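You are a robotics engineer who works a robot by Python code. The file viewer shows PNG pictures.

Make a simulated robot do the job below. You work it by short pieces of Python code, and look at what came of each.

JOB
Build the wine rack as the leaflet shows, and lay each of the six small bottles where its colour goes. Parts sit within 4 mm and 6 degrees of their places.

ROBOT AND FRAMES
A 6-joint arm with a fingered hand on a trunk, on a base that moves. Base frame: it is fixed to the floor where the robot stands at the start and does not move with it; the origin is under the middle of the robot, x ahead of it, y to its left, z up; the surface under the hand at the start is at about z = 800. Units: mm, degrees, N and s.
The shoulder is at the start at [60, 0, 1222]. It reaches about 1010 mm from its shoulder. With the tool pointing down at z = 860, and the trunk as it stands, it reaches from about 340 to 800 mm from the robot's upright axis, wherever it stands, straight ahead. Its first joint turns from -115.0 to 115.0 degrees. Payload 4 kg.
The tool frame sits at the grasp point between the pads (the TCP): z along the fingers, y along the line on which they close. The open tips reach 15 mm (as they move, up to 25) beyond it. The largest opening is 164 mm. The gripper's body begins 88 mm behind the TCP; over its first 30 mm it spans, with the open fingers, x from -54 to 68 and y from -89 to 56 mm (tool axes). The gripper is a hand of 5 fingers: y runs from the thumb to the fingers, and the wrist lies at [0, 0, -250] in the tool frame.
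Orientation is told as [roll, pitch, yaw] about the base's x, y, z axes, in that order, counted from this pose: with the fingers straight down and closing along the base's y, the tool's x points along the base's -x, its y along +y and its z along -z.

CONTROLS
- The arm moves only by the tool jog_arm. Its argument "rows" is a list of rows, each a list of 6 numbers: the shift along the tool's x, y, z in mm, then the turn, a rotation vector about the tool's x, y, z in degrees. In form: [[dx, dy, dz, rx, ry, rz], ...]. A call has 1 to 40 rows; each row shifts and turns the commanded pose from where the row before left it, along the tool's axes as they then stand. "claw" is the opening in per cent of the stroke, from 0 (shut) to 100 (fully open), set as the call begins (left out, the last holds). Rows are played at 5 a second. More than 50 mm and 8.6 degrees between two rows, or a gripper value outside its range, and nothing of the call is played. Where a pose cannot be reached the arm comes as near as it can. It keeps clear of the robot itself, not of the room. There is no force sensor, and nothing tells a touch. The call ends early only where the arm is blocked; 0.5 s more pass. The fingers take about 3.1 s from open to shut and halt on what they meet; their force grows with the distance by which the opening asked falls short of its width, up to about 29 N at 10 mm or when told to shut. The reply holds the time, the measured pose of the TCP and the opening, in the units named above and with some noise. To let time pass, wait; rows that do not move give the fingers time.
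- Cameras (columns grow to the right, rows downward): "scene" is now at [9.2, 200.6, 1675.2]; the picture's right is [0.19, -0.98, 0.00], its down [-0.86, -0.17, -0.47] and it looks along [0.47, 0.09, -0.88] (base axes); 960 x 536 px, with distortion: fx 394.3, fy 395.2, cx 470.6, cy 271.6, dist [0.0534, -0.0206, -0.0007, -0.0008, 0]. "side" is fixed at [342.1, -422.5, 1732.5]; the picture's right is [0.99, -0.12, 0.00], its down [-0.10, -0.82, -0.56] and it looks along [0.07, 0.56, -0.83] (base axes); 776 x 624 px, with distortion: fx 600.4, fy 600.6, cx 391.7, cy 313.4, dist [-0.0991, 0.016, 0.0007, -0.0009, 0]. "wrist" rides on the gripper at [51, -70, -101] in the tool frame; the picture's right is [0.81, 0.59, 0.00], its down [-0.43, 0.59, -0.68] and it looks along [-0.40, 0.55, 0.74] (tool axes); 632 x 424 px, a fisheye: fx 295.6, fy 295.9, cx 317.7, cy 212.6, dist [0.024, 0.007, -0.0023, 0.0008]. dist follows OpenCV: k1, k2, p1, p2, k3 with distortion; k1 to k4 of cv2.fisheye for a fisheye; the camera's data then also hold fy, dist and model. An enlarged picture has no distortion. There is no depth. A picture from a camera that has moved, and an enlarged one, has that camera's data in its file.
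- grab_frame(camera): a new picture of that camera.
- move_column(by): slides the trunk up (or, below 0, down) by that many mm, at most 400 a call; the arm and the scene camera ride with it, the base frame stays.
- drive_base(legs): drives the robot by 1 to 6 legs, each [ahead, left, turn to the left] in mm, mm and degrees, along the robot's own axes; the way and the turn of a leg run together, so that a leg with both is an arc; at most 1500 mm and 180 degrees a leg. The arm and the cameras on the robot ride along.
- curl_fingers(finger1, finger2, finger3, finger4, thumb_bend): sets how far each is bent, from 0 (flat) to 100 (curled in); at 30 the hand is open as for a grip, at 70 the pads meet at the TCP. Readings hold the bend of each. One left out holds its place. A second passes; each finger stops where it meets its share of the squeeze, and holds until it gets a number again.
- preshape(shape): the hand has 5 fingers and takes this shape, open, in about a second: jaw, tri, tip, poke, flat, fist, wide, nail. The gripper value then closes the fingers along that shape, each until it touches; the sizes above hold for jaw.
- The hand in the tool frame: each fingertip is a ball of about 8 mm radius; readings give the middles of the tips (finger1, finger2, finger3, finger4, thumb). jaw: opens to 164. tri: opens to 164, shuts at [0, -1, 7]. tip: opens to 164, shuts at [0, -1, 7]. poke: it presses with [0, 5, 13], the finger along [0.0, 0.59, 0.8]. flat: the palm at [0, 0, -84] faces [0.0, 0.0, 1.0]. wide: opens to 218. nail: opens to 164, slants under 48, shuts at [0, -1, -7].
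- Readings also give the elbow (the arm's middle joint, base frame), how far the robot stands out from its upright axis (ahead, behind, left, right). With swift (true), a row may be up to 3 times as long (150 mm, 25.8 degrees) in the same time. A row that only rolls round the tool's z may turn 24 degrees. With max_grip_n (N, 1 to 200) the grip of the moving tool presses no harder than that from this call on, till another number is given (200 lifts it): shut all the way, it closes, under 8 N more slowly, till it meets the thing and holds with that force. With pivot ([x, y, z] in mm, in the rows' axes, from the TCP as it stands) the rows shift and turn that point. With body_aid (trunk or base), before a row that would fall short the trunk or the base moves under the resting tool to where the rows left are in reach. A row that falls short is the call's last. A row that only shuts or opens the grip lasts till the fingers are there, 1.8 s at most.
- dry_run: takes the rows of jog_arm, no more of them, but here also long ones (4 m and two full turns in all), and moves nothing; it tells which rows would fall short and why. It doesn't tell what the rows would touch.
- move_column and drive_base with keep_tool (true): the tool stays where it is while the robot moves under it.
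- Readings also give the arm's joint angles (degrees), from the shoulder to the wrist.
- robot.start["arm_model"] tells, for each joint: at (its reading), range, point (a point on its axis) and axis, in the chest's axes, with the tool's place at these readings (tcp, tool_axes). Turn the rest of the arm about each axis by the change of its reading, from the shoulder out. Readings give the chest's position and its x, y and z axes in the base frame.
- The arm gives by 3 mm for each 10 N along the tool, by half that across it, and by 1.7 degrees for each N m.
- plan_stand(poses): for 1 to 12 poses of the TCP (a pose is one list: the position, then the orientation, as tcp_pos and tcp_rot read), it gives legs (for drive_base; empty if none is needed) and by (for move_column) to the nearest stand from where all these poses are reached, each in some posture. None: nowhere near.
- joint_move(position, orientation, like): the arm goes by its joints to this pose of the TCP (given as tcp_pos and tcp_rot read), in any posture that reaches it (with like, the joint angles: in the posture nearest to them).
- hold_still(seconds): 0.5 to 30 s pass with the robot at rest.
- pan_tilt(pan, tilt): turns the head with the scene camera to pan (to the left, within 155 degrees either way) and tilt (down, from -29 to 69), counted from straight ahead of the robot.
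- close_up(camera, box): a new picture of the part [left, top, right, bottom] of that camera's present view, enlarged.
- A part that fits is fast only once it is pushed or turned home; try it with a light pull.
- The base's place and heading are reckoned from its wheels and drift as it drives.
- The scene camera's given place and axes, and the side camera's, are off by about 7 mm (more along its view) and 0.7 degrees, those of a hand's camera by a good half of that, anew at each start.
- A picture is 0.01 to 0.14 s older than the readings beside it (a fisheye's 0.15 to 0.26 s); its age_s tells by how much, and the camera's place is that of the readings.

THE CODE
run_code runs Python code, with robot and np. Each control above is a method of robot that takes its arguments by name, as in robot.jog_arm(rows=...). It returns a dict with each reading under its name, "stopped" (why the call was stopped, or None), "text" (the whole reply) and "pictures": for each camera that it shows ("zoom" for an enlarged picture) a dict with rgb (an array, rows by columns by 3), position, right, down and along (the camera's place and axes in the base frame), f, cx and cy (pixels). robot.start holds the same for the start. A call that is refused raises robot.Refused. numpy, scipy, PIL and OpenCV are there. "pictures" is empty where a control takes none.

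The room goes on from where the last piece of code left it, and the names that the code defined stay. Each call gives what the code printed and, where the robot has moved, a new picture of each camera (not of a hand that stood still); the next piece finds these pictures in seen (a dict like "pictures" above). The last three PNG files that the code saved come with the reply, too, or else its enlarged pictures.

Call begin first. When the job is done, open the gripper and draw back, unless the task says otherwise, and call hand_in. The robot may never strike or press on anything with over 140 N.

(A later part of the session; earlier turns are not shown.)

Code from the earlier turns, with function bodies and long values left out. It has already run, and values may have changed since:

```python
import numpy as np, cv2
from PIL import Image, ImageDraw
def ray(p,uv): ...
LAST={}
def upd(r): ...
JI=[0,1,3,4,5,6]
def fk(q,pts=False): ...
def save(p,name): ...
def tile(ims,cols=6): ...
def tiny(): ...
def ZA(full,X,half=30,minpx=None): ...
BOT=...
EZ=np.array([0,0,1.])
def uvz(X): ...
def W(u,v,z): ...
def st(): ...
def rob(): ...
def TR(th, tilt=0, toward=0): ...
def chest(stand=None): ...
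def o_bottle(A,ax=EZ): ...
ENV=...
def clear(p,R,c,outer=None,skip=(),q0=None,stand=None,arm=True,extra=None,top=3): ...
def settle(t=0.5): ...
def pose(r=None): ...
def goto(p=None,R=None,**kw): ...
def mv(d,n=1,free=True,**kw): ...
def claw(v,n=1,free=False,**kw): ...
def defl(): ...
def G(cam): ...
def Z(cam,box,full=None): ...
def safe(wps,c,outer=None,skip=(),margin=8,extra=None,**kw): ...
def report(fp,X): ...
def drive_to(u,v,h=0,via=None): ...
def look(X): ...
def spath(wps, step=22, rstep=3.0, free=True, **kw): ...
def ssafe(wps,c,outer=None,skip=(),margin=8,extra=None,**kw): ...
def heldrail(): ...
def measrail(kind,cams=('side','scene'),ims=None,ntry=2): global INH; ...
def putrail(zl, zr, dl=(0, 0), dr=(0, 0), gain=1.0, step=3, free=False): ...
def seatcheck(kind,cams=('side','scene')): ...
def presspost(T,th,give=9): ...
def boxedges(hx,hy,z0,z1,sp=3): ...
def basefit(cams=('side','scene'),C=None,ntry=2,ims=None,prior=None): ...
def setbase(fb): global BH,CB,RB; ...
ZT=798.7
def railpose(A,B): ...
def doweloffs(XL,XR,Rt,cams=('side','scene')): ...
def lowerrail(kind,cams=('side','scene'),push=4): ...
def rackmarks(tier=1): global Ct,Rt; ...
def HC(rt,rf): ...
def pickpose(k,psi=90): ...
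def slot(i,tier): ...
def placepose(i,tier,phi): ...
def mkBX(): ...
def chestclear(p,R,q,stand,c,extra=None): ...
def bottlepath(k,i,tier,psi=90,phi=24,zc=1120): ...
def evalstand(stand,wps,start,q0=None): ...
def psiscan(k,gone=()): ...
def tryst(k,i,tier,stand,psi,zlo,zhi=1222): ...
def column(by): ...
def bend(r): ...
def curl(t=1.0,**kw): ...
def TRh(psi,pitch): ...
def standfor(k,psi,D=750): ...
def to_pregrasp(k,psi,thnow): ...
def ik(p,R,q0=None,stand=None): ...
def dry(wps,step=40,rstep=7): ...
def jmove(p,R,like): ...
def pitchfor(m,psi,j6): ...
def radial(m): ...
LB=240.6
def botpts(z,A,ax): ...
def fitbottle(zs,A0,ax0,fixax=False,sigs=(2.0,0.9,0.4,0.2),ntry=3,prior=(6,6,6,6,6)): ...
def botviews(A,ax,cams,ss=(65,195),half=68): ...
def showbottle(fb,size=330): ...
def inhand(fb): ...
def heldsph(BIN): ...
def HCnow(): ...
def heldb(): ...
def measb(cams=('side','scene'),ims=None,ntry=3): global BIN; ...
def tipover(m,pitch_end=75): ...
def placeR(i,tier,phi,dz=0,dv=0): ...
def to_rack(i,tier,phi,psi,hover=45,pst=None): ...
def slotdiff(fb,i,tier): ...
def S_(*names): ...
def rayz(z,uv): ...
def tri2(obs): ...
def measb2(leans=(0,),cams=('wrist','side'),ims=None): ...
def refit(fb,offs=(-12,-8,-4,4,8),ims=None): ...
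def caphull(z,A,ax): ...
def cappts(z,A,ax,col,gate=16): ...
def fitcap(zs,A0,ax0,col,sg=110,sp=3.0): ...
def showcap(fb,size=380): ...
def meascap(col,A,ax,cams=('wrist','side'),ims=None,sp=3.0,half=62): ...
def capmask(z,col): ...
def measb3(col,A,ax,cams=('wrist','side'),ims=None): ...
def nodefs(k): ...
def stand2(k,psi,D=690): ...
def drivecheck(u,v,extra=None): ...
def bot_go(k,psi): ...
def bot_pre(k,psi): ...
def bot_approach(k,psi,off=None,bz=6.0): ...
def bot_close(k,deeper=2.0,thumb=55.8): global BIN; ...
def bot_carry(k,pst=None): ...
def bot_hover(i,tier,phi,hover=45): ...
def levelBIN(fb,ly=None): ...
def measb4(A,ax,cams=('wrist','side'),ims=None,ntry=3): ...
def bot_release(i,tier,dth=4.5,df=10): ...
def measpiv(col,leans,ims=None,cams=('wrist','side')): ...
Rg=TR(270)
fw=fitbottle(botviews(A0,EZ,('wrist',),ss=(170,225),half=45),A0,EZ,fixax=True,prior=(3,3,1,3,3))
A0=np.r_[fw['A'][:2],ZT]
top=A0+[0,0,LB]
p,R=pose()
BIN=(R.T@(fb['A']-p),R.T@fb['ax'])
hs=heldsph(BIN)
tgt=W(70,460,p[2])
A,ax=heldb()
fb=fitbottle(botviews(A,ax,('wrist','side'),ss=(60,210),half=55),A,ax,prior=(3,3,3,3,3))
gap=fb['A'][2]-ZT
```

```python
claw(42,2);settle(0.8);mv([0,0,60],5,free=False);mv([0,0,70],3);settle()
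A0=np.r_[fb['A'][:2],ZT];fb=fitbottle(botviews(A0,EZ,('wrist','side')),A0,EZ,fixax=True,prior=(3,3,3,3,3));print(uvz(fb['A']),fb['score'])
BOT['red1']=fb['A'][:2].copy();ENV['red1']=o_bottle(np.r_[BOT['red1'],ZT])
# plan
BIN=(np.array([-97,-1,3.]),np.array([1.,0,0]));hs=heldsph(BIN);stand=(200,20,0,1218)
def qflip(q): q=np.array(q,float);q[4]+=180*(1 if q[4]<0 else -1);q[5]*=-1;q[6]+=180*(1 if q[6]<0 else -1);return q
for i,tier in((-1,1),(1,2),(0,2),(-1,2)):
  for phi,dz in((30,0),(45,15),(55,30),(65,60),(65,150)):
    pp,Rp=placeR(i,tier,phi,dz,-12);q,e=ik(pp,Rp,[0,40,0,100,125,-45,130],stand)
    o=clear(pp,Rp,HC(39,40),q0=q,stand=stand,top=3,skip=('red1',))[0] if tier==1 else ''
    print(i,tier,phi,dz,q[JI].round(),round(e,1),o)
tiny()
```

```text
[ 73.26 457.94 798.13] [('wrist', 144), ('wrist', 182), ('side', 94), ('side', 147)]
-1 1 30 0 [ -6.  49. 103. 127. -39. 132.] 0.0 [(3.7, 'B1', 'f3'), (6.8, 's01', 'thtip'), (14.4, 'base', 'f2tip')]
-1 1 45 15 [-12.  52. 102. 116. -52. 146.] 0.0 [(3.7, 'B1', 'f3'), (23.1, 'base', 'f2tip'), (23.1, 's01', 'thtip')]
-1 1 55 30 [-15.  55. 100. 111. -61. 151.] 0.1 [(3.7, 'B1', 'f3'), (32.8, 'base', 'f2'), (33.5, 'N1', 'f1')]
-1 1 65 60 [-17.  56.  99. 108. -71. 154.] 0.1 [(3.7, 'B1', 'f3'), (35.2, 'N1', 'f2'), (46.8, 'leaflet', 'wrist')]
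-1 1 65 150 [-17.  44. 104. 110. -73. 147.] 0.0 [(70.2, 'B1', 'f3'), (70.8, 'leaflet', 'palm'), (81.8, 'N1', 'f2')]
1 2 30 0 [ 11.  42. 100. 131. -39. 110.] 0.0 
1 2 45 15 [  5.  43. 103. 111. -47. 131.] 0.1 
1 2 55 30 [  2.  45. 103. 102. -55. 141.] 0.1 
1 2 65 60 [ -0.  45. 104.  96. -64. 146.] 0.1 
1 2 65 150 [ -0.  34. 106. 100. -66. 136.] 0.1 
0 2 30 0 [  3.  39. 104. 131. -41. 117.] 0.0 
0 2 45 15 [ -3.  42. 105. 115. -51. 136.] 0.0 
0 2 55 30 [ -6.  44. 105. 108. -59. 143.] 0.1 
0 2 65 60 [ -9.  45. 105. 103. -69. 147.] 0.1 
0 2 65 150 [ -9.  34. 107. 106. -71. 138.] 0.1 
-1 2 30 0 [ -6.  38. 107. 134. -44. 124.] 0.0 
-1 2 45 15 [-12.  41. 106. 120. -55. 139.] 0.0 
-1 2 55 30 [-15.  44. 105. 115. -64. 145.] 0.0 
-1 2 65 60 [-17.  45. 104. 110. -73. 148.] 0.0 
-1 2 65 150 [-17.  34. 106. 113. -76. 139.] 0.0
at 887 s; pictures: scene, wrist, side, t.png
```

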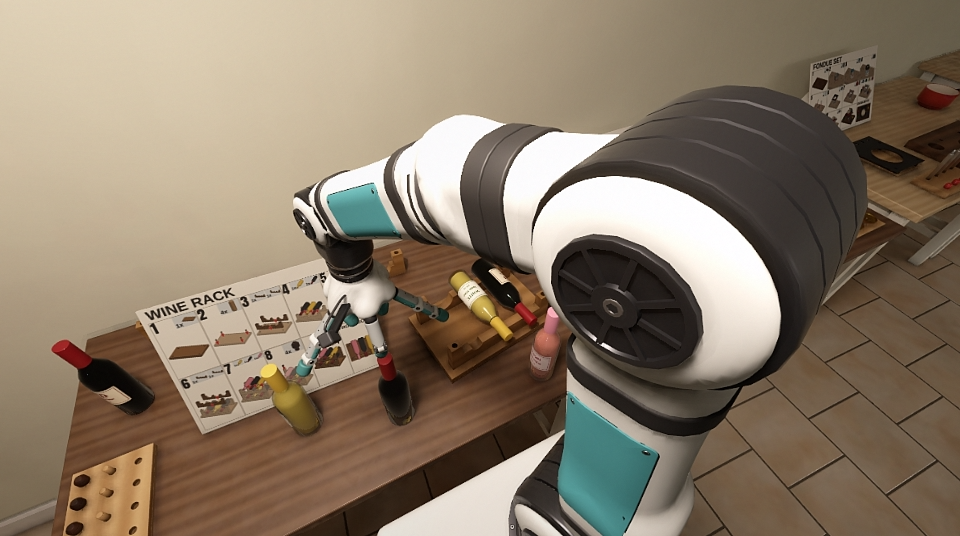

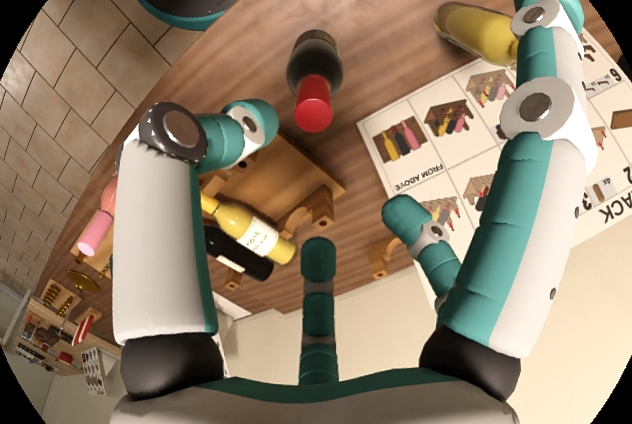

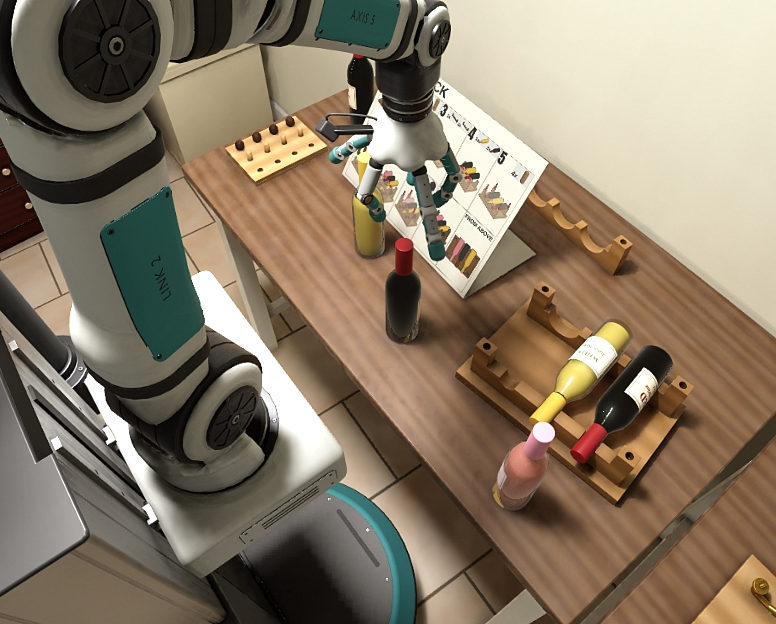

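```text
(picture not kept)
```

```python
def jwps(q0,q1,n=10,stand=None):
    cp,cR=chest(stand);out=[]
    for t in np.linspace(0,1,n+1)[1:]:
        a,b=fk(np.array(q0)*(1-t)+np.array(q1)*t);out.append((cp+cR@a,cR@b))
    return out
q0=np.array([4.6,3.7,0,141.6,0,-43.6,90.3])
pp,Rp=placeR(-1,1,62,200,-50);q1,e=ik(pp,Rp,[0,40,0,100,125,-45,130],stand);print(q1,e)
for p_,R_ in jwps(q0,q1,8,stand):
    o,q,e=clear(p_,R_,HC(39,40),q0=(q0+q1)/2,stand=stand,extra=hs,skip=('red1',),top=2);print(uvz(p_).round(),'g',R_.T@-EZ,o)
HG=97;BY=-10.;ZLO=988;H_OPEN=HC(56,48);k='red1';psi=95
def bot_go(k,psi):
    (u0,v0),h=rob();p,R=pose();th=psi+90
    m=W(u0+20,v0+520,1165)
    safe([(np.r_[p[:2],1165],R),(m,TR(300))],HCnow())
    curl(2.5,finger1=0,finger4=100,finger2=bend(48),finger3=bend(48),thumb_bend=bend(56))
    u,v=stand2(k,psi);drivecheck(u,v);drive_to(u,v);look(W(0,560,880))
    (u0,v0),h=rob();goto(W(u0,v0+550,1160),TR(300));settle();print(rob())
psiscan(k)
bot_go(k,psi);bot_pre(k,psi)
pg,Rg=pickpose(k,psi);z=Rg[:,2];A0=np.r_[BOT[k],ZT]
fb=fitbottle(botviews(A0,EZ,('wrist',)),A0,EZ,fixax=True);print('wrist',Rg.T@(fb['A']-A0),fb['score'],fb['alt'])
save(showbottle(fb),'b.png')
```

```text
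[-17.34  32.5    0.   113.51 112.94 -71.59 144.28] 0.03899903494493164
[ 265.  665. 1214.] g [-0.95  0.26  0.16] [(120.1, 'leaflet', 'held'), (215.5, 'B1', 'held')]
[ 284.  676. 1213.] g [-0.86  0.49  0.14] [(123.4, 'leaflet', 'held'), (221.5, 'B1', 'held')]
[ 300.  679. 1203.] g [-0.72  0.68  0.14] [(130.0, 'leaflet', 'held'), (223.8, 'B1', 'held')]
[ 312.  673. 1186.] g [-0.55  0.81  0.18] [(133.5, 'leaflet', 'f4'), (220.5, 'B1', 'held')]
[ 318.  659. 1161.] g [-0.38  0.9   0.24] [(127.5, 'leaflet', 'f4'), (200.9, 'rose', 'f2')]
[ 314.  637. 1131.] g [-0.22  0.93  0.31] [(125.1, 'leaflet', 'f4'), (151.0, 'rose', 'held')]
[ 301.  607. 1099.] g [-0.09  0.92  0.39] [(98.1, 'rose', 'held'), (114.8, 'leaflet', 'f3')]
[ 276.  572. 1065.] g [-0.    0.88  0.47] [(96.5, 'rose', 'held'), (101.6, 'leaflet', 'f3')]
red1 [(60, 42.0, 'table', 'palm'), (70, 42.0, 'table', 'palm'), (80, 42.0, 'table', 'palm'), (90, 42.0, 'table', 'palm'), (100, 42.0, 'table', 'palm'), (110, 42.0, 'table', 'palm'), (120, 42.0, 'table', 'palm'), (130, 42.0, 'table', 'palm'), (140, 34.2, 'base', 'f3'), (150, 25.8, 'base', 'f3')]
path [(98.8, 'red1', 'thtip'), (156.1, 'wh1', 'f1tip'), (159.5, 'leaflet', 'f3'), (194.1, 'rose', 'f4tip')] ikerr 0.0 qmin [-20.  -2. 110.  -0.  60. -33.] qmax [  3.   7. 122.   0.  63.  20.]
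bend [0.0, 50.0, 50.0, 94.0, 46.0] tips [[112.6, -37.9, -11.0], [28.7, 38.8, 6.6], [-28.0, 40.1, 6.8], [20.8, 7.3, -34.9], [-0.1, -56.4, 7.1]]
drive clearance (128.5, 'red1', 'f2tip')
robot (array([ 130.78, -291.21]), np.float64(-0.0821266787094963)) None
(array([ 130.87, -291.26]), np.float64(-0.0821266787094963))
path [(106.2, 'red1', 'f1tip'), (193.5, 'wh1', 'f1tip'), (270.8, 'rose', 'f3'), (277.7, 'N1', 'f2tip')] ikerr 0.0 qmin [ -4.  13.  95.  -0.  63. -20.] qmax [ -1.  21. 103.   0.  64.  89.]
93.83565993160755 54.0 [ -4.     3.23   0.   126.02  -0.06  14.73  90.07] 36.0 [ -4.     1.69   0.   137.88   0.07 -13.58  89.94]
path [(123.1, 'red1', 'f1tip'), (216.1, 'wh1', 'f1tip'), (279.4, 'rose', 'f2'), (281.8, 'N1', 'f2tip')] ikerr 0.0 qmin [ -4.   3. 103.  -0.  15.  89.] qmax [ -4.  16. 126.   0.  52.  90.]
path [(156.1, 'red1', 'thtip'), (258.0, 'wh1', 'thtip'), (281.2, 'rose', 'f3'), (285.8, 'N1', 'f3tip')] ikerr 0.0 qmin [ -4.   2. 132.   0. -14.  89.] qmax [ -4.   2. 138.   1.   1.  90.]
joint_move took 1.3 [-3.8, 1.4, 0.0, 138.1, -0.6, -13.4, 90.6]
path [(125.3, 'red1', 'f3tip'), (242.1, 'wh1', 'thtip'), (257.4, 'N1', 'f3'), (265.5, 'rose', 'f3')] ikerr 0.0 qmin [ -4.   5. 141.  -2. -77.  90.] qmax [ -3.  25. 144.  -1. -29.  91.]
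column (58.4, 'table', 'f3')
code111:29: UserWarning: Gimbal lock detected. Setting third angle to zero since it is not possible to uniquely determine all angles.
  column(-dz);st()
t 911.1 tcp [333.55  84.91 907.4 ] uvz [ 93.24 331.32 907.4 ] rpy [145.18  90.     0.  ] w 98.6 J [-3.1, 25.1, 0.0, 142.2, -1.9, -77.4, 90.4]
wrist [3.2  1.77 0.26] [('wrist', 71), ('wrist', 126)] [197, 197, 197]
at 911 s; pictures: scene, wrist, side, b.png
```

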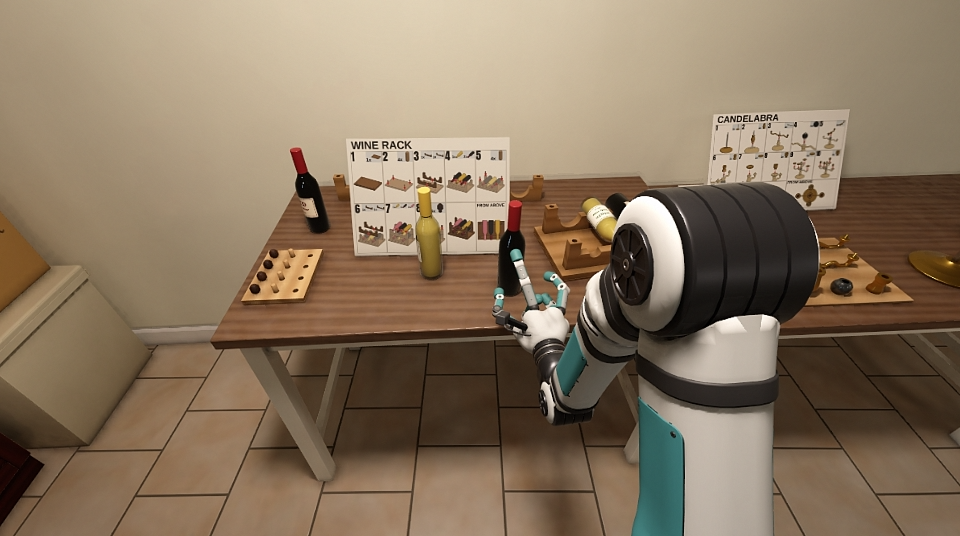

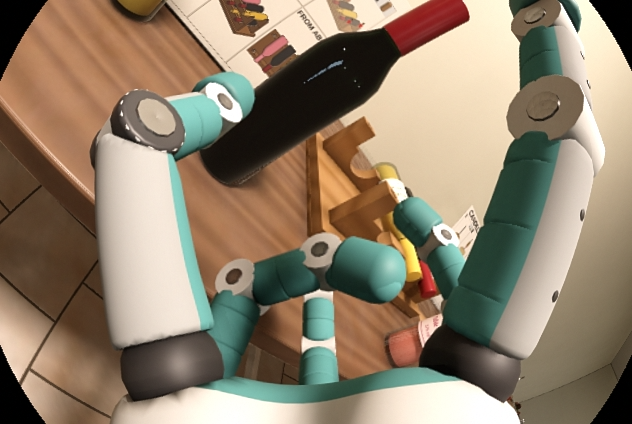

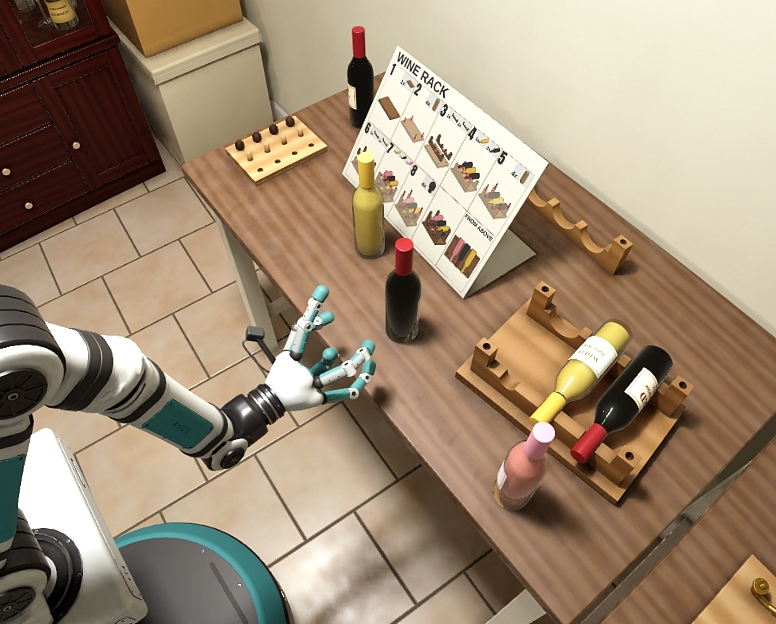

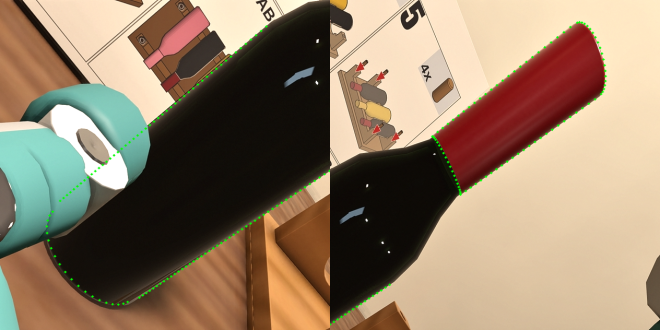

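```python
import warnings;warnings.filterwarnings('ignore')
print(LAST['bend'],LAST['fingertips'])
fb=bot_approach(k,psi,Rg@[2.5,1.5,0.2],bz=1.0)
```

```text
[8.0, 50.0, 50.0, 100.0, 46.0] [[109.8, -36.1, -9.0], [28.7, 38.8, 6.6], [-28.0, 40.1, 6.8], [20.9, 6.7, -47.1], [-0.1, -56.4, 7.1]]
path [(35.5, 'red1', 'thtip'), (47.1, 'table', 'f3'), (104.8, 'base', 'f3'), (118.6, 'N1', 'f3tip')] ikerr 0.0 qmin [ -3.  27. 132.  -2. -76.  90.] qmax [ -3.  31. 139.  -2. -72.  91.]
wrist [3.36 3.76 0.61] [('wrist', 54), ('wrist', 98)] [152, 152, 152]
wrist [3.42 4.42 0.98] [('wrist', 74), ('wrist', 73)] [147, 147, 147]
bottle in tool [  0.33 -12.76   6.41] [('wrist', 46), ('wrist', 89)] [120, 120, 120]
at 918 s; pictures: scene, wrist, side, z1.png
```

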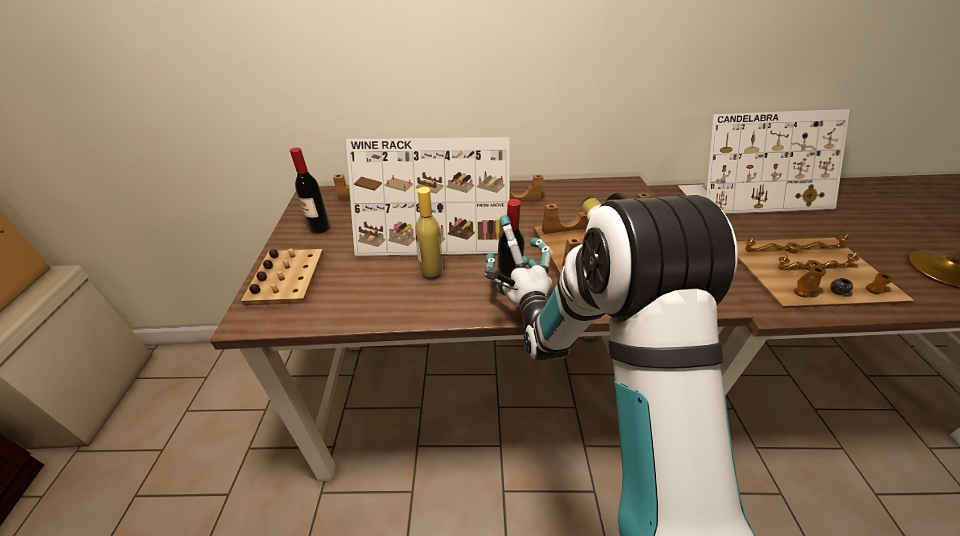

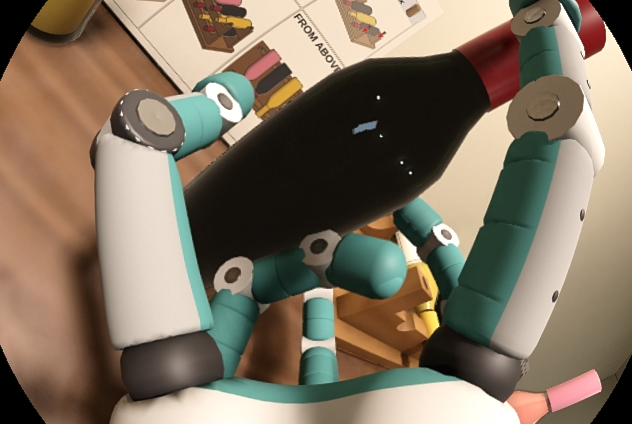

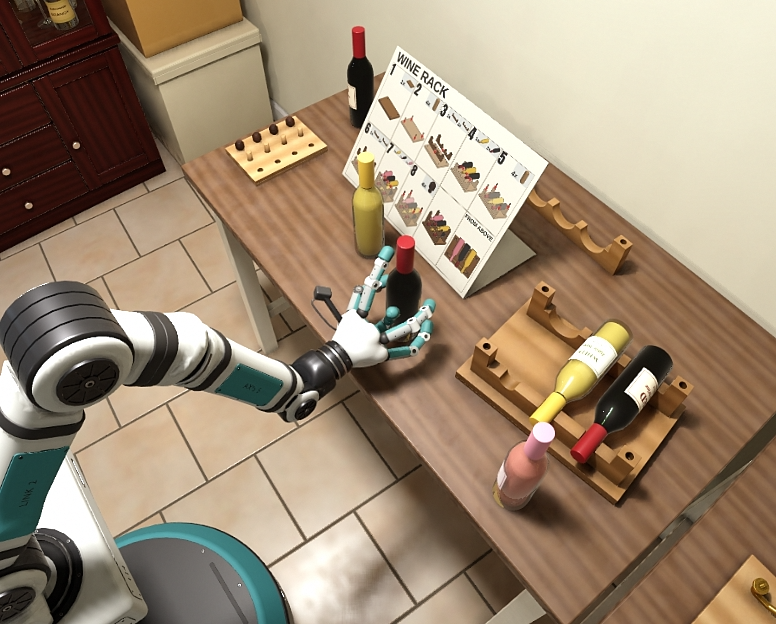

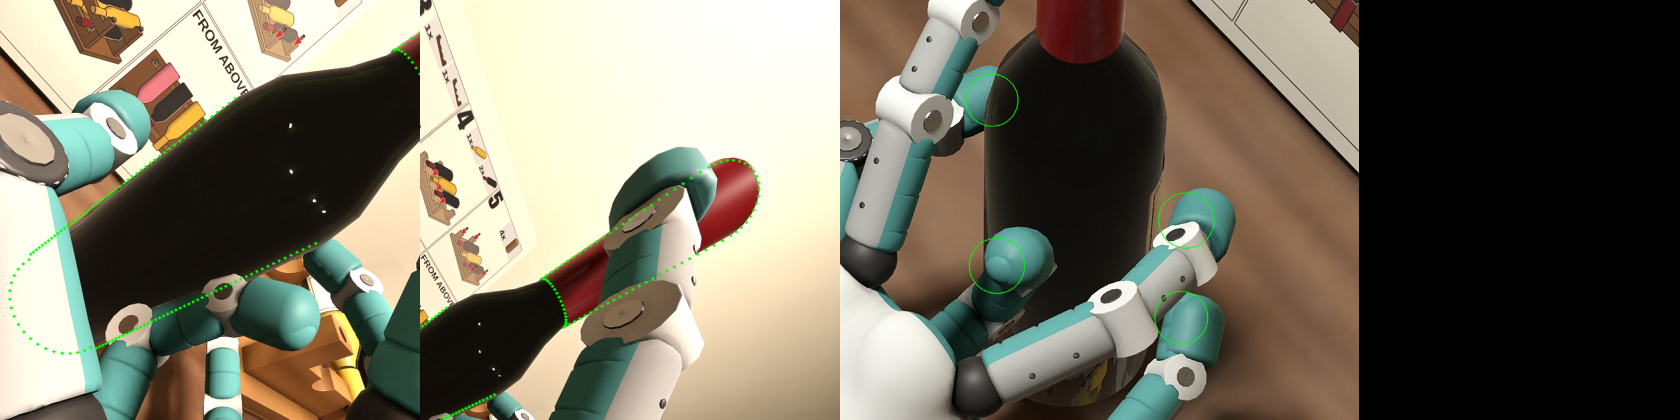

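```python
A=fb['A'];f2=fitbottle(botviews(A,EZ,('side','scene','wrist')),A,EZ,prior=(4,)*5);print(uvz(f2['A']-A0),np.degrees(uvz(f2['ax'])[:2]),f2['score']);inhand(f2)
fw=G('wrist');p,R=pose();nrm=np.array([-np.sin(np.radians(18)),np.cos(np.radians(18)),0])
for nm,uv in(('pip',(234,274)),('dip',(319,245))):
    o=R.T@(fw['position']-p);d=R.T@ray(fw,uv)
    X=o+d*((-9.5-o@nrm)/(d@nrm));print(nm,X-nrm*(X@nrm))
Image.fromarray(Z('wrist',[170,170,430,340],fw)['rgb']).save('a.png');Image.fromarray(ZA(G('side'),p-R[:,2]*25,70)['rgb']).save('b.png');print(LAST['fingertips'])
```

```text
[2.12 2.13 0.87] [-0.69  0.31] [('side', 26), ('side', 102), ('scene', 40), ('scene', 118), ('wrist', 35), ('wrist', 73)]
in hand: grip at 99.5 axis y,z [-13.53   2.5 ] lean y,z [-0.62  0.34] [('side', 26), ('side', 102), ('scene', 40), ('scene', 118), ('wrist', 35), ('wrist', 73)] [387, 347, 396]
pip [-28.49  -9.26 -39.52]
dip [  2.97   0.96 -33.66]
[[109.8, -36.1, -9.0], [28.7, 38.8, 6.6], [-28.0, 40.1, 6.8], [19.5, 6.0, -46.8], [-0.1, -56.4, 7.1]]
at 918 s; pictures: a.png, b.png
```

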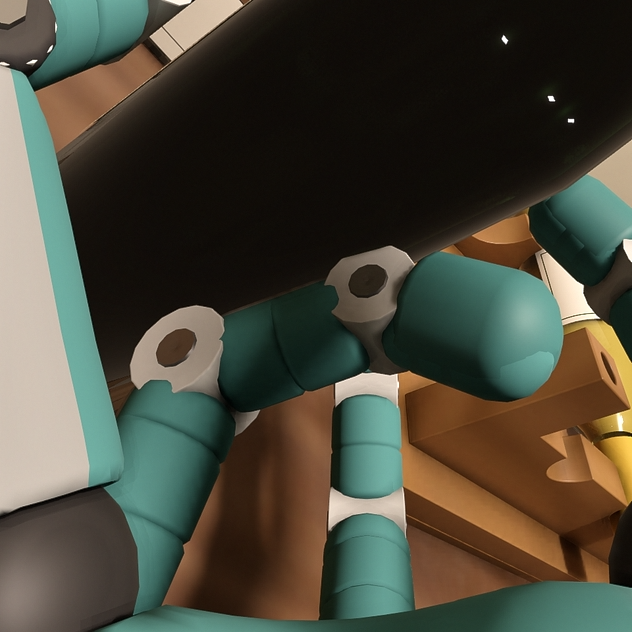

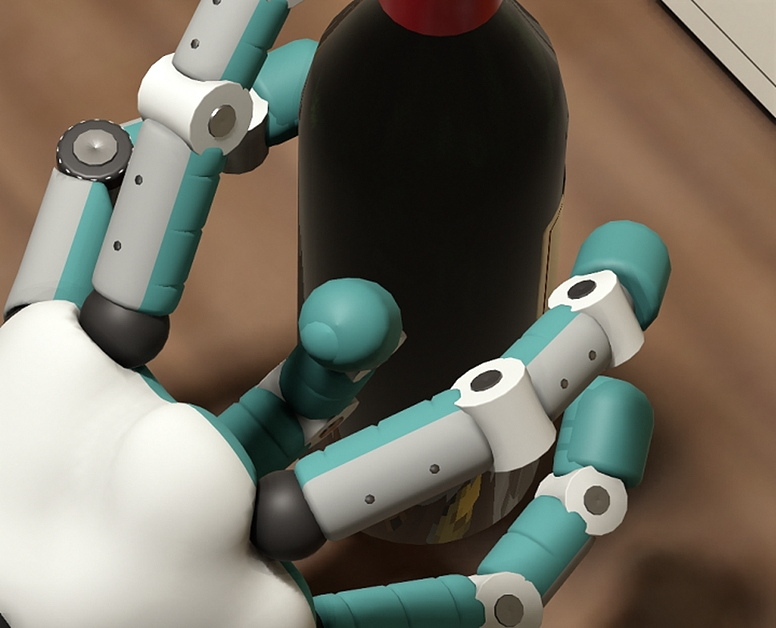

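```python
def bot_close(k,deeper=2.0,thumb=56.5,fn=68):
    global BIN
    p,R=pose();A0=np.r_[BOT[k],ZT]
    if abs(deeper)>0.3: mv(R[:,2]*deeper,2,max_grip_n=200);settle()
    curl(1.5,finger2=fn,finger3=fn,thumb_bend=thumb);print(LAST['grip_width'],defl())
    mv([0,0,12],6,free=False);settle(1.0);print(defl(),LAST['bend'],LAST['fingertips'])
    p,R=pose();t=np.array(LAST['fingertips']);A=p+R@[-HG-1,t[4,1]+37,6]
    fw=fitbottle(botviews(A,EZ,('wrist',),ss=(100,195)),A,EZ,prior=(3,3,3,3,3));BIN=inhand(fw)
    fb=fitbottle(botviews(A,EZ,('side','scene')),A,EZ,prior=(4,4,4,4,4));inhand(fb);print('lifted',uvz(fb['A']-A0))
    save(np.hstack([showbottle(fw,300),showbottle(fb,300)]),'z1.png')
bot_close(k,deeper=-1.5)
```

```text
bend [8.0, 53.0, 55.0, 100.0, 56.0] tips [[109.8, -36.1, -9.0], [25.8, 26.9, 14.9], [-19.5, 27.2, 13.1], [20.3, 6.3, -49.1], [0.1, -41.6, 8.3]]
96.8 [-0.22 -0.35 -0.67]
[ 1.63  0.12 -0.57] [8.0, 54.0, 56.0, 99.0, 55.0] [[109.8, -36.1, -9.0], [24.6, 23.8, 15.7], [-19.1, 24.2, 13.3], [18.9, 7.8, -44.6], [-0.1, -44.3, 9.3]]
in hand: grip at 98.1 axis y,z [-3.56 10.97] lean y,z [ 0.53 -0.11] [('wrist', 31), ('wrist', 60)] [72, 88, 80]
in hand: grip at 101.7 axis y,z [-10.42   3.25] lean y,z [-0.13 -4.11] [('side', 38), ('side', 127), ('scene', 28), ('scene', 109)] [148, 276, 297]
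lifted [ 3.79  9.22 10.81]
at 925 s; pictures: scene, wrist, side, z1.png
```

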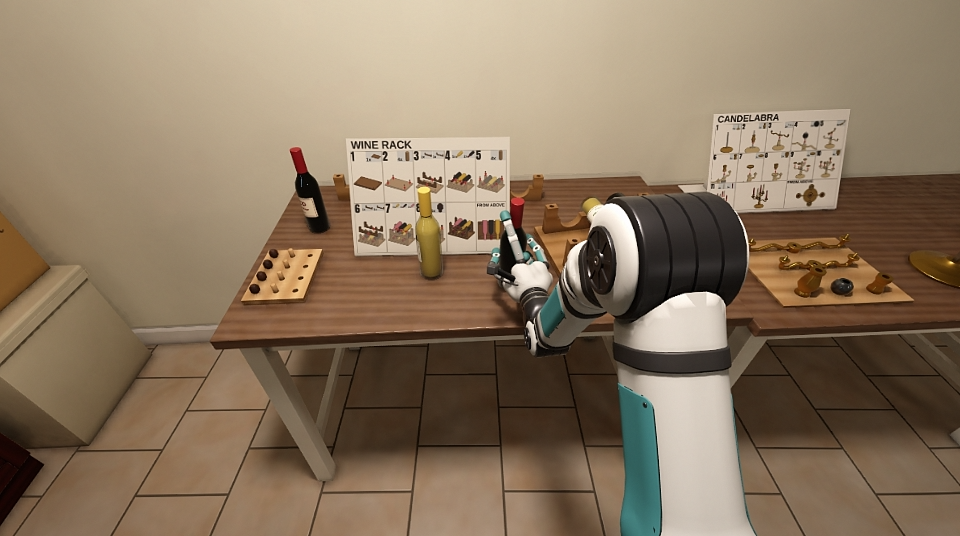

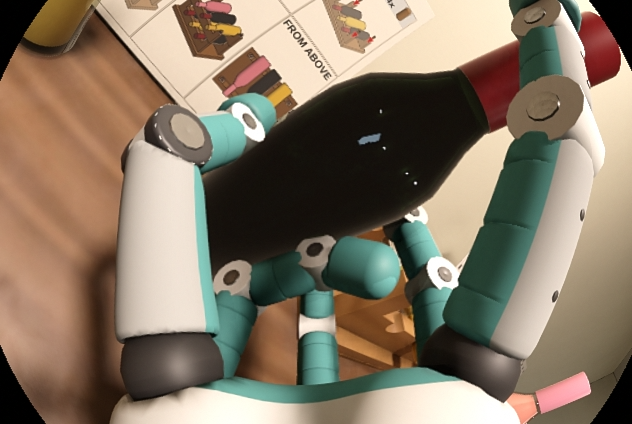

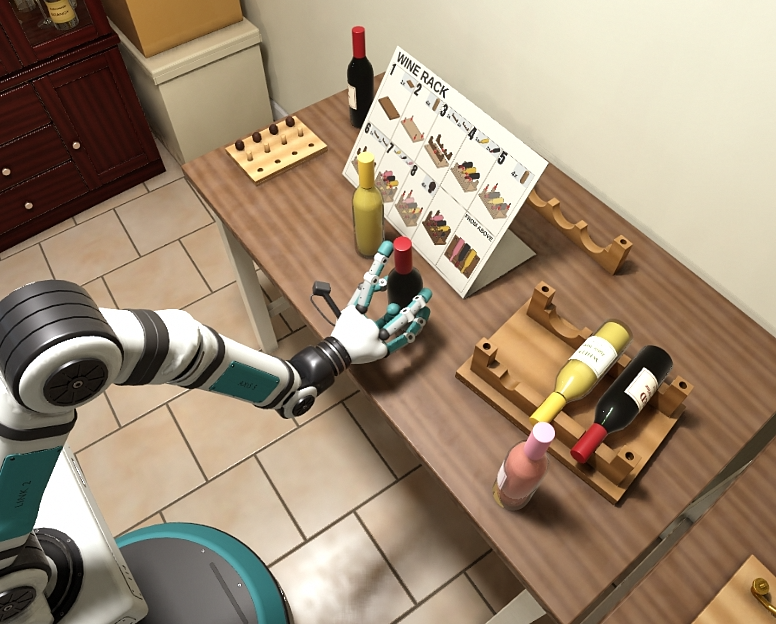

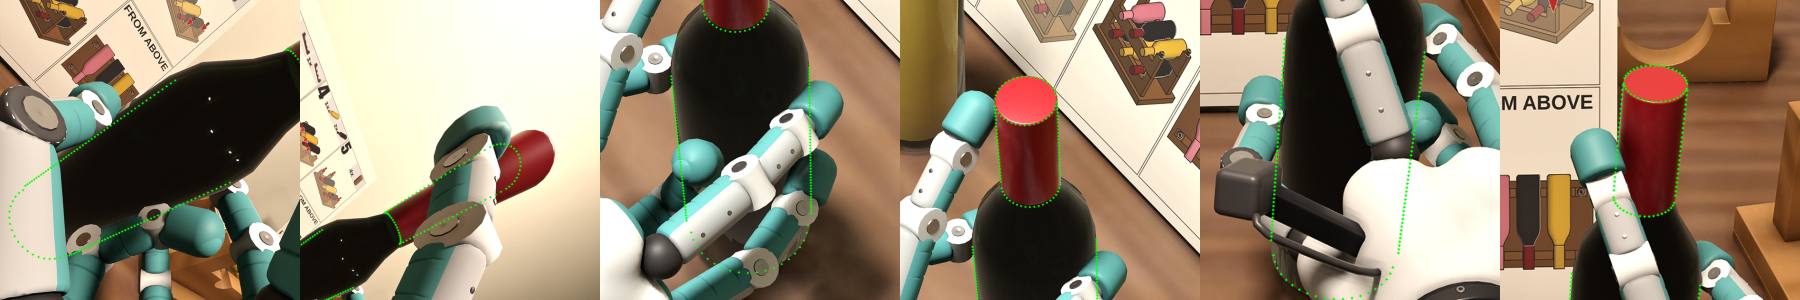

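```python
p,R=pose();a_=np.array([1,0,-0.07]);a_/=np.linalg.norm(a_);A_=np.array([0,-9,4.])-a_*99.5
fb=fitbottle(botviews(p+R@A_,R@a_,('wrist',),ss=(100,205)),p+R@A_,R@a_,prior=(3,3,3,3,3),sigs=(1.2,.6,.35,.2));BIN=inhand(fb)
settle(3)
fb2=fitbottle(botviews(fb['A'],fb['ax'],('wrist',),ss=(100,205)),fb['A'],fb['ax'],prior=(3,3,3,3,3),sigs=(1.2,.6,.35,.2));BIN=inhand(fb2);print(LAST['fingertips'])
def tipsph():
    t=np.array(LAST['fingertips']);S=[]
    for j in(1,2,4):
        u=t[j]*[1,1,0];u/=np.linalg.norm(u);S.append(list(t[j])+[9]);S.append(list(t[j]+u*14-[0,0,18])+[10])
    return np.array(S)
for phi in (26,32,38):
    for dv in(-12,):
        pp,Rp=placeR(-1,1,phi,0,dv);print(phi,dv,clear(pp,Rp,HCnow(),arm=False,extra=tipsph(),skip=('red1',),top=4)[0])
save(showbottle(fb2),'a.png')
```

```text
in hand: grip at 100.3 axis y,z [-7.93  5.89] lean y,z [-0.12 -4.62] [('wrist', 29), ('wrist', 90)] [120, 114, 82]
in hand: grip at 101.9 axis y,z [-8.39  6.48] lean y,z [-1.19 -5.6 ] [('wrist', 25), ('wrist', 91)] [115, 114, 85]
[[109.8, -36.1, -9.0], [24.6, 23.8, 15.7], [-18.2, 25.4, 13.8], [19.4, 6.4, -44.9], [-0.2, -43.7, 9.2]]
26 -12 [(6.7, 'N1', 'f1tip'), (7.9, 's01', 'held'), (9.8, 'base', 'held'), (15.1, 'B1', 'f3')]
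32 -12 [(7.4, 'base', 'held'), (8.5, 'N1', 'f1tip'), (10.4, 's01', 'held'), (15.1, 'B1', 'f3')]
38 -12 [(5.3, 'base', 'held'), (10.1, 'N1', 'f1tip'), (13.3, 's01', 'held'), (15.2, 'B1', 'f3')]
at 928 s; pictures: scene, wrist, side, a.png
```

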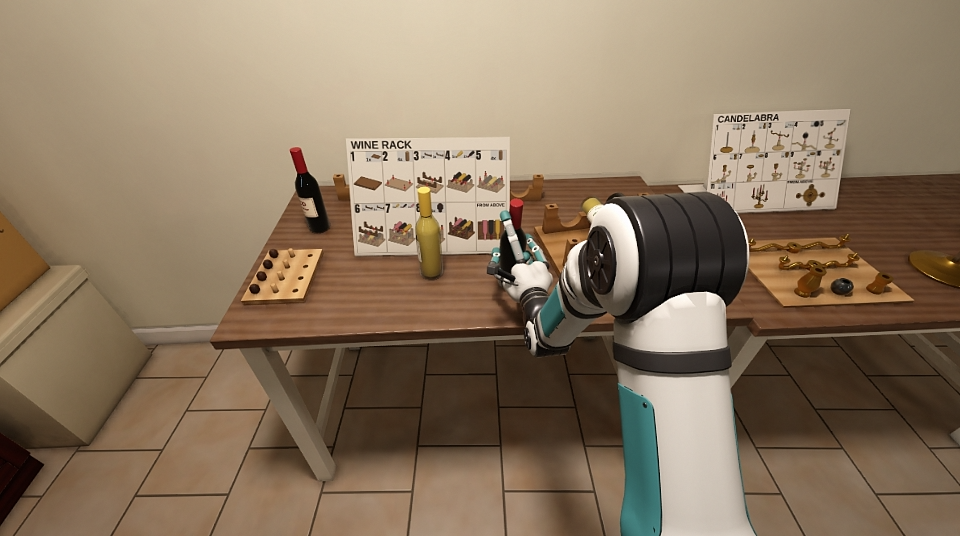

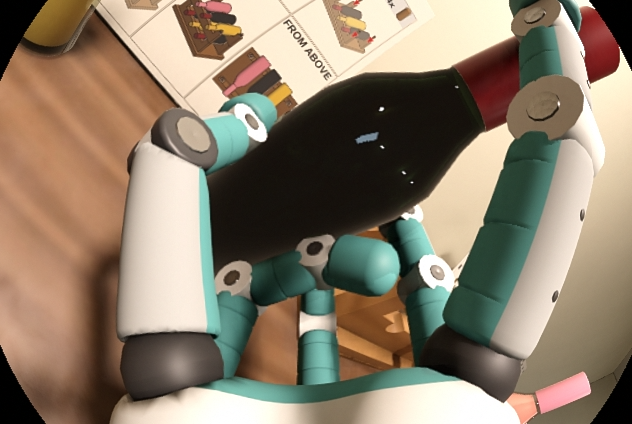

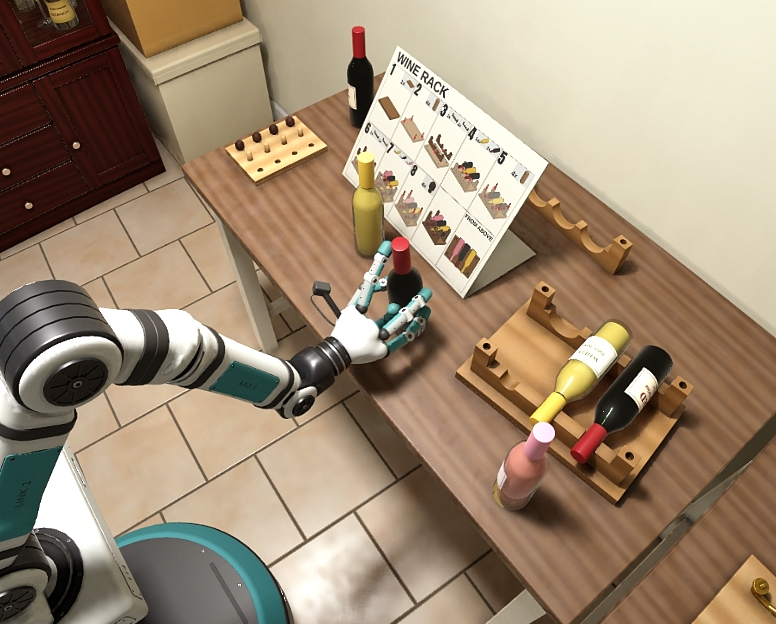

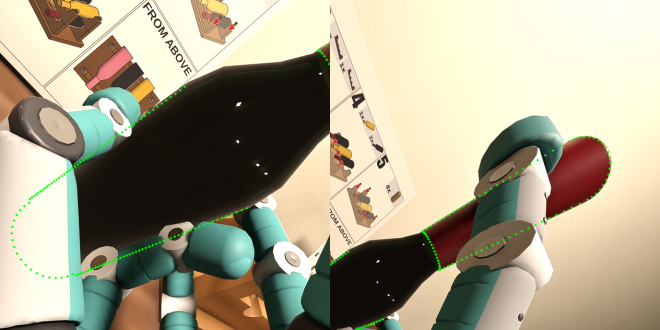

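```python
def measw(ims=None):
    global BIN
    A,ax=heldb();f=fitbottle(botviews(A,ax,('wrist',),ss=(100,205)),A,ax,prior=(3,3,3,3,3),sigs=(1.4,.7,.35,.2));BIN=inhand(f)
    if ims is not None: ims.append(showbottle(f,260))
    return f
ims=[]
for i in range(3):
    settle(3.5);measw(ims);print(LAST['fingertips'])
save(tile(ims,3),'a.png')
```

```text
in hand: grip at 101.8 axis y,z [-8.86  9.14] lean y,z [-1.03 -8.46] [('wrist', 23), ('wrist', 82)] [101, 89, 78]
[[109.8, -36.1, -9.0], [26.4, 23.3, 16.7], [-18.1, 25.8, 14.7], [19.1, 8.5, -43.8], [0.3, -41.6, 10.0]]
in hand: grip at 100.7 axis y,z [-6.05 12.17] lean y,z [-2.19 -9.44] [('wrist', 27), ('wrist', 100)] [126, 111, 114]
[[109.8, -36.1, -9.0], [26.4, 23.3, 16.7], [-18.1, 25.8, 14.7], [19.1, 8.5, -43.8], [0.3, -41.6, 10.0]]
in hand: grip at 100.3 axis y,z [-5.21 13.38] lean y,z [-2.54 -9.88] [('wrist', 27), ('wrist', 98)] [126, 125, 111]
[[109.8, -36.1, -9.0], [26.4, 23.3, 16.7], [-18.1, 25.8, 14.7], [19.1, 8.5, -43.8], [0.3, -41.6, 10.0]]
at 939 s; pictures: scene, wrist, side, a.png
```

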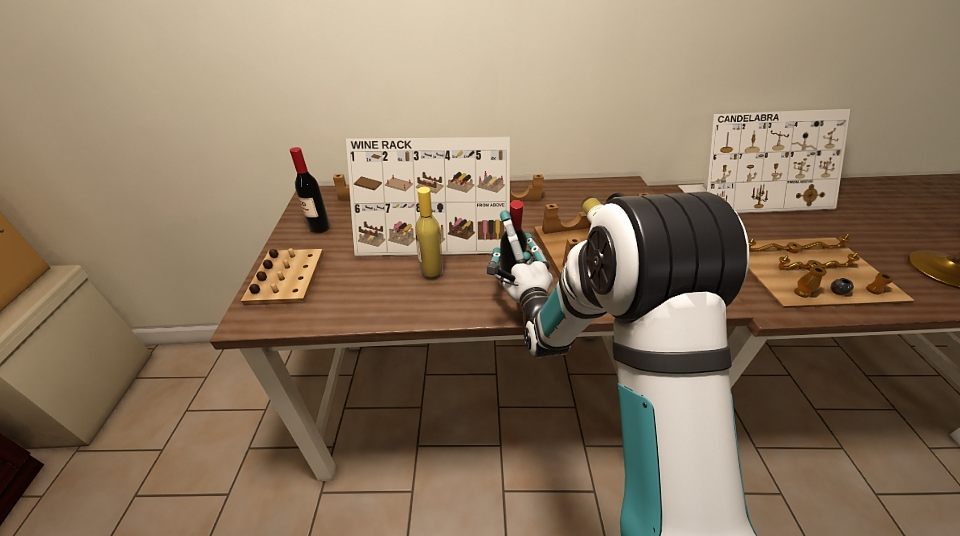

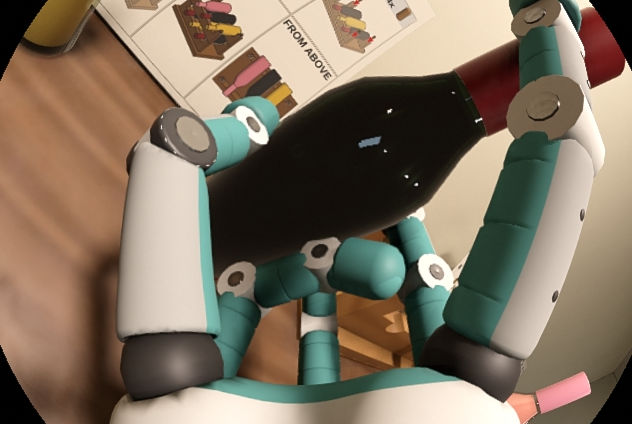

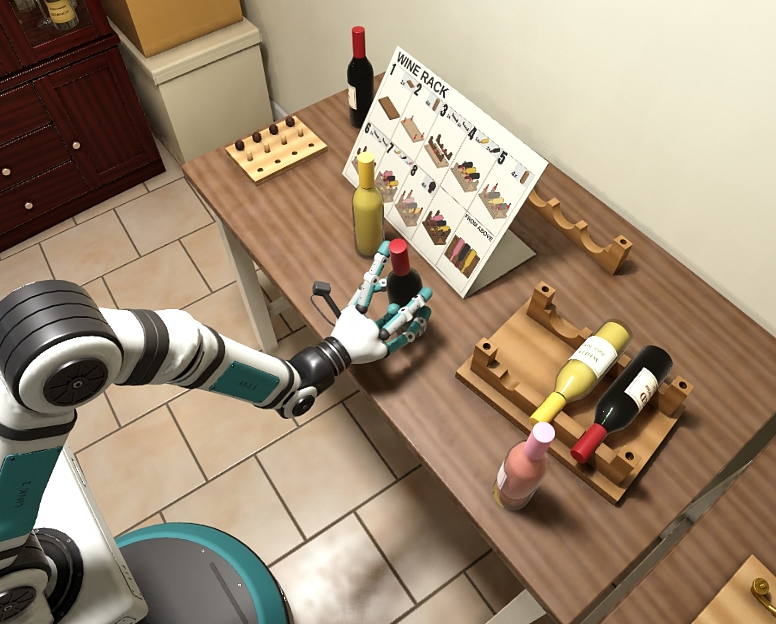

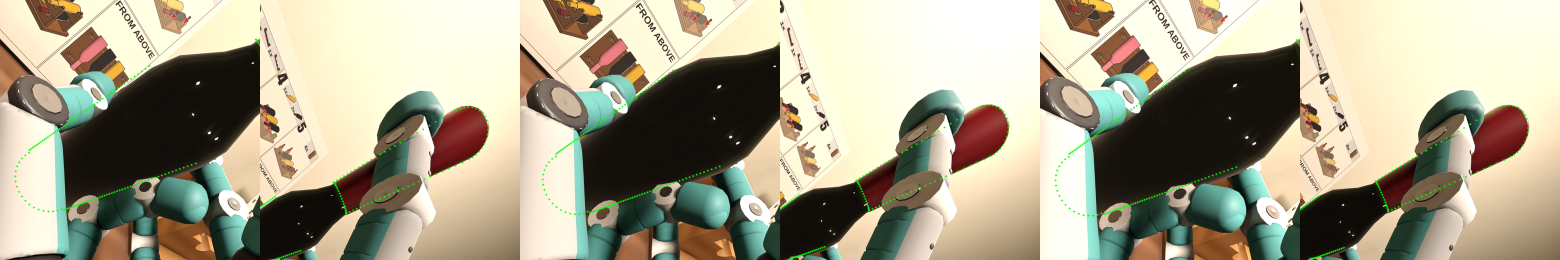

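```python
A,ax=heldb()
f2=fitbottle(botviews(A,ax,('side','scene')),A,ax,prior=(5,)*5,ntry=4);inhand(f2);print(uvz(f2['A']-A0))
f3=fitbottle(botviews(f2['A'],f2['ax'],('side','scene','wrist'),ss=(100,205)),f2['A'],f2['ax'],prior=(5,)*5,ntry=2);inhand(f3)
p,R=pose()
Image.fromarray(showbottle(f3,300)).save('a.png');Image.fromarray(ZA(G('side'),p-R[:,2]*15,70)['rgb']).save('b.png');Image.fromarray(ZA(G('scene'),p-R[:,2]*15,70)['rgb']).save('c.png')
```

```text
in hand: grip at 103.9 axis y,z [-8.5   4.91] lean y,z [-2.38 -7.76] [('side', 26), ('side', 85), ('scene', 33), ('scene', 117)] [229, 260, 251, 212]
[ 9.04 18.15  9.46]
in hand: grip at 104.5 axis y,z [-12.     6.44] lean y,z [-0.66 -8.36] [('side', 59), ('side', 83), ('scene', 17), ('scene', 92), ('wrist', 17), ('wrist', 61)] [327, 330]
at 939 s; pictures: a.png, b.png, c.png
```

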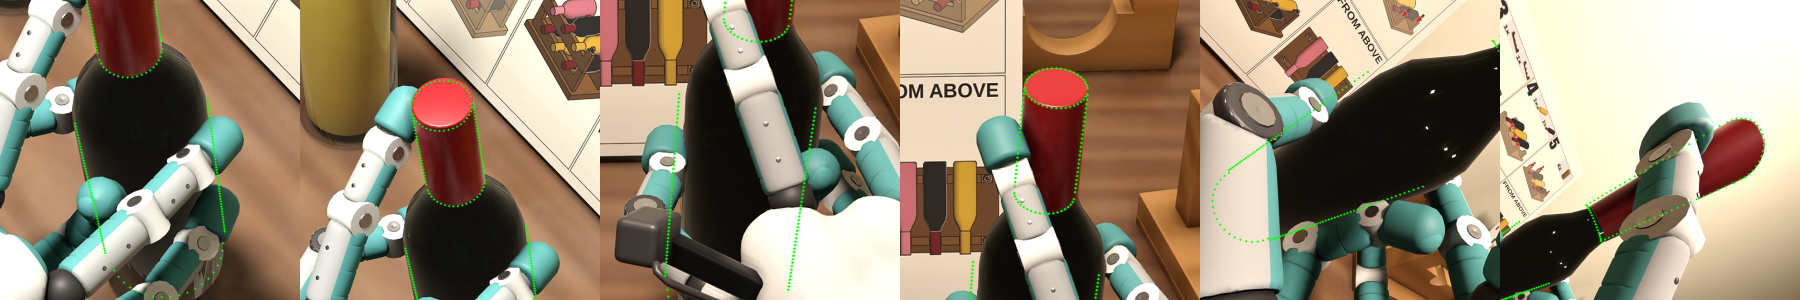

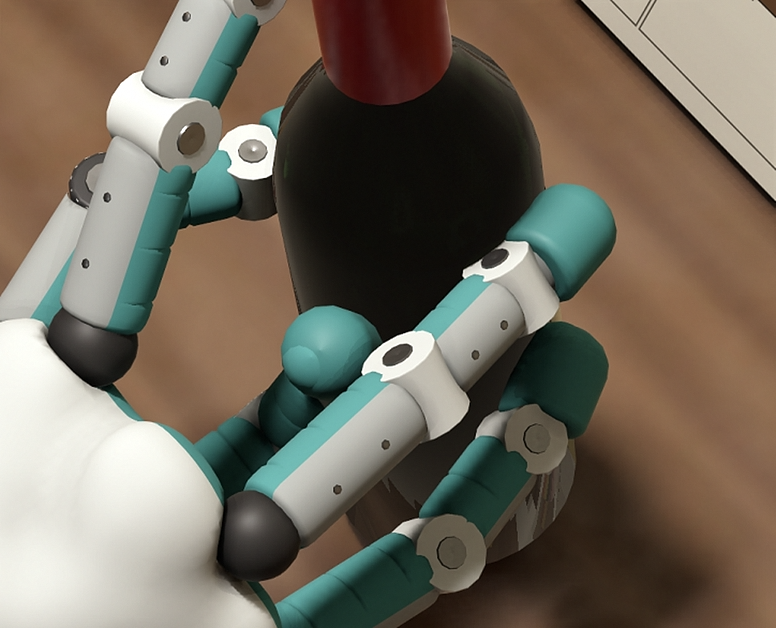

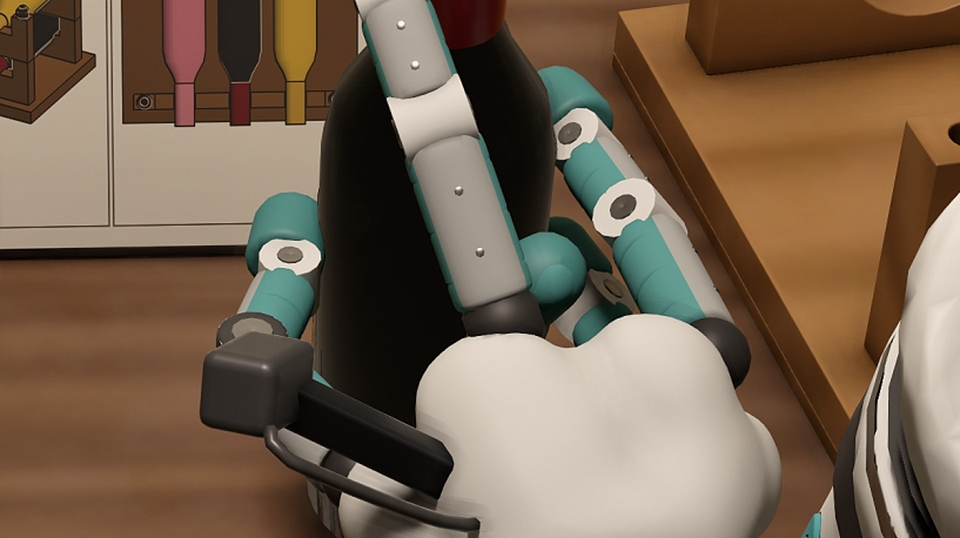

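```python
def snapw():
    fw=G('wrist');return Z('wrist',[400,0,632,160],fw)['rgb'],Z('wrist',[230,50,470,260],fw)['rgb']
def capx(im):
    f=im.astype(np.float32);m=(f[...,0]>2.1*f[...,1])&(f[...,0]>40);ys,xs=np.nonzero(m);r=xs>0.72*im.shape[1]
    return round(float(np.percentile(xs[r],99.5)),1),round(float(ys[r].mean()),1),int(r.sum())
S0=[]
for i in range(4):
    a,b=snapw();S0.append((a,b));g=b.astype(float).sum(2)<110;print(LAST['time_s'],capx(a),int(g.sum()),LAST['fingertips'][1:3],LAST['fingertips'][4])
    if i<3: settle(5)
save(tile([cv2.resize(x,(420,420)) for x in (S0[0][0],S0[0][1],S0[-1][0],S0[-1][1])],4),'a.png')
```

```text
938.8 (541.0, 368.8, 10596) 199047 [[26.4, 23.3, 16.7], [-18.1, 25.8, 14.7]] [0.3, -41.6, 10.0]
943.8 (541.0, 368.8, 10575) 197385 [[26.4, 23.3, 16.7], [-18.1, 25.8, 14.7]] [0.3, -41.6, 10.0]
948.8 (541.0, 368.7, 10536) 197249 [[26.4, 23.3, 16.7], [-18.1, 25.8, 14.7]] [0.3, -41.6, 10.0]
953.8 (540.0, 368.6, 10507) 194039 [[26.4, 23.3, 16.7], [-18.1, 25.8, 14.7]] [0.3, -41.6, 10.0]
at 954 s; pictures: scene, wrist, side, a.png
```

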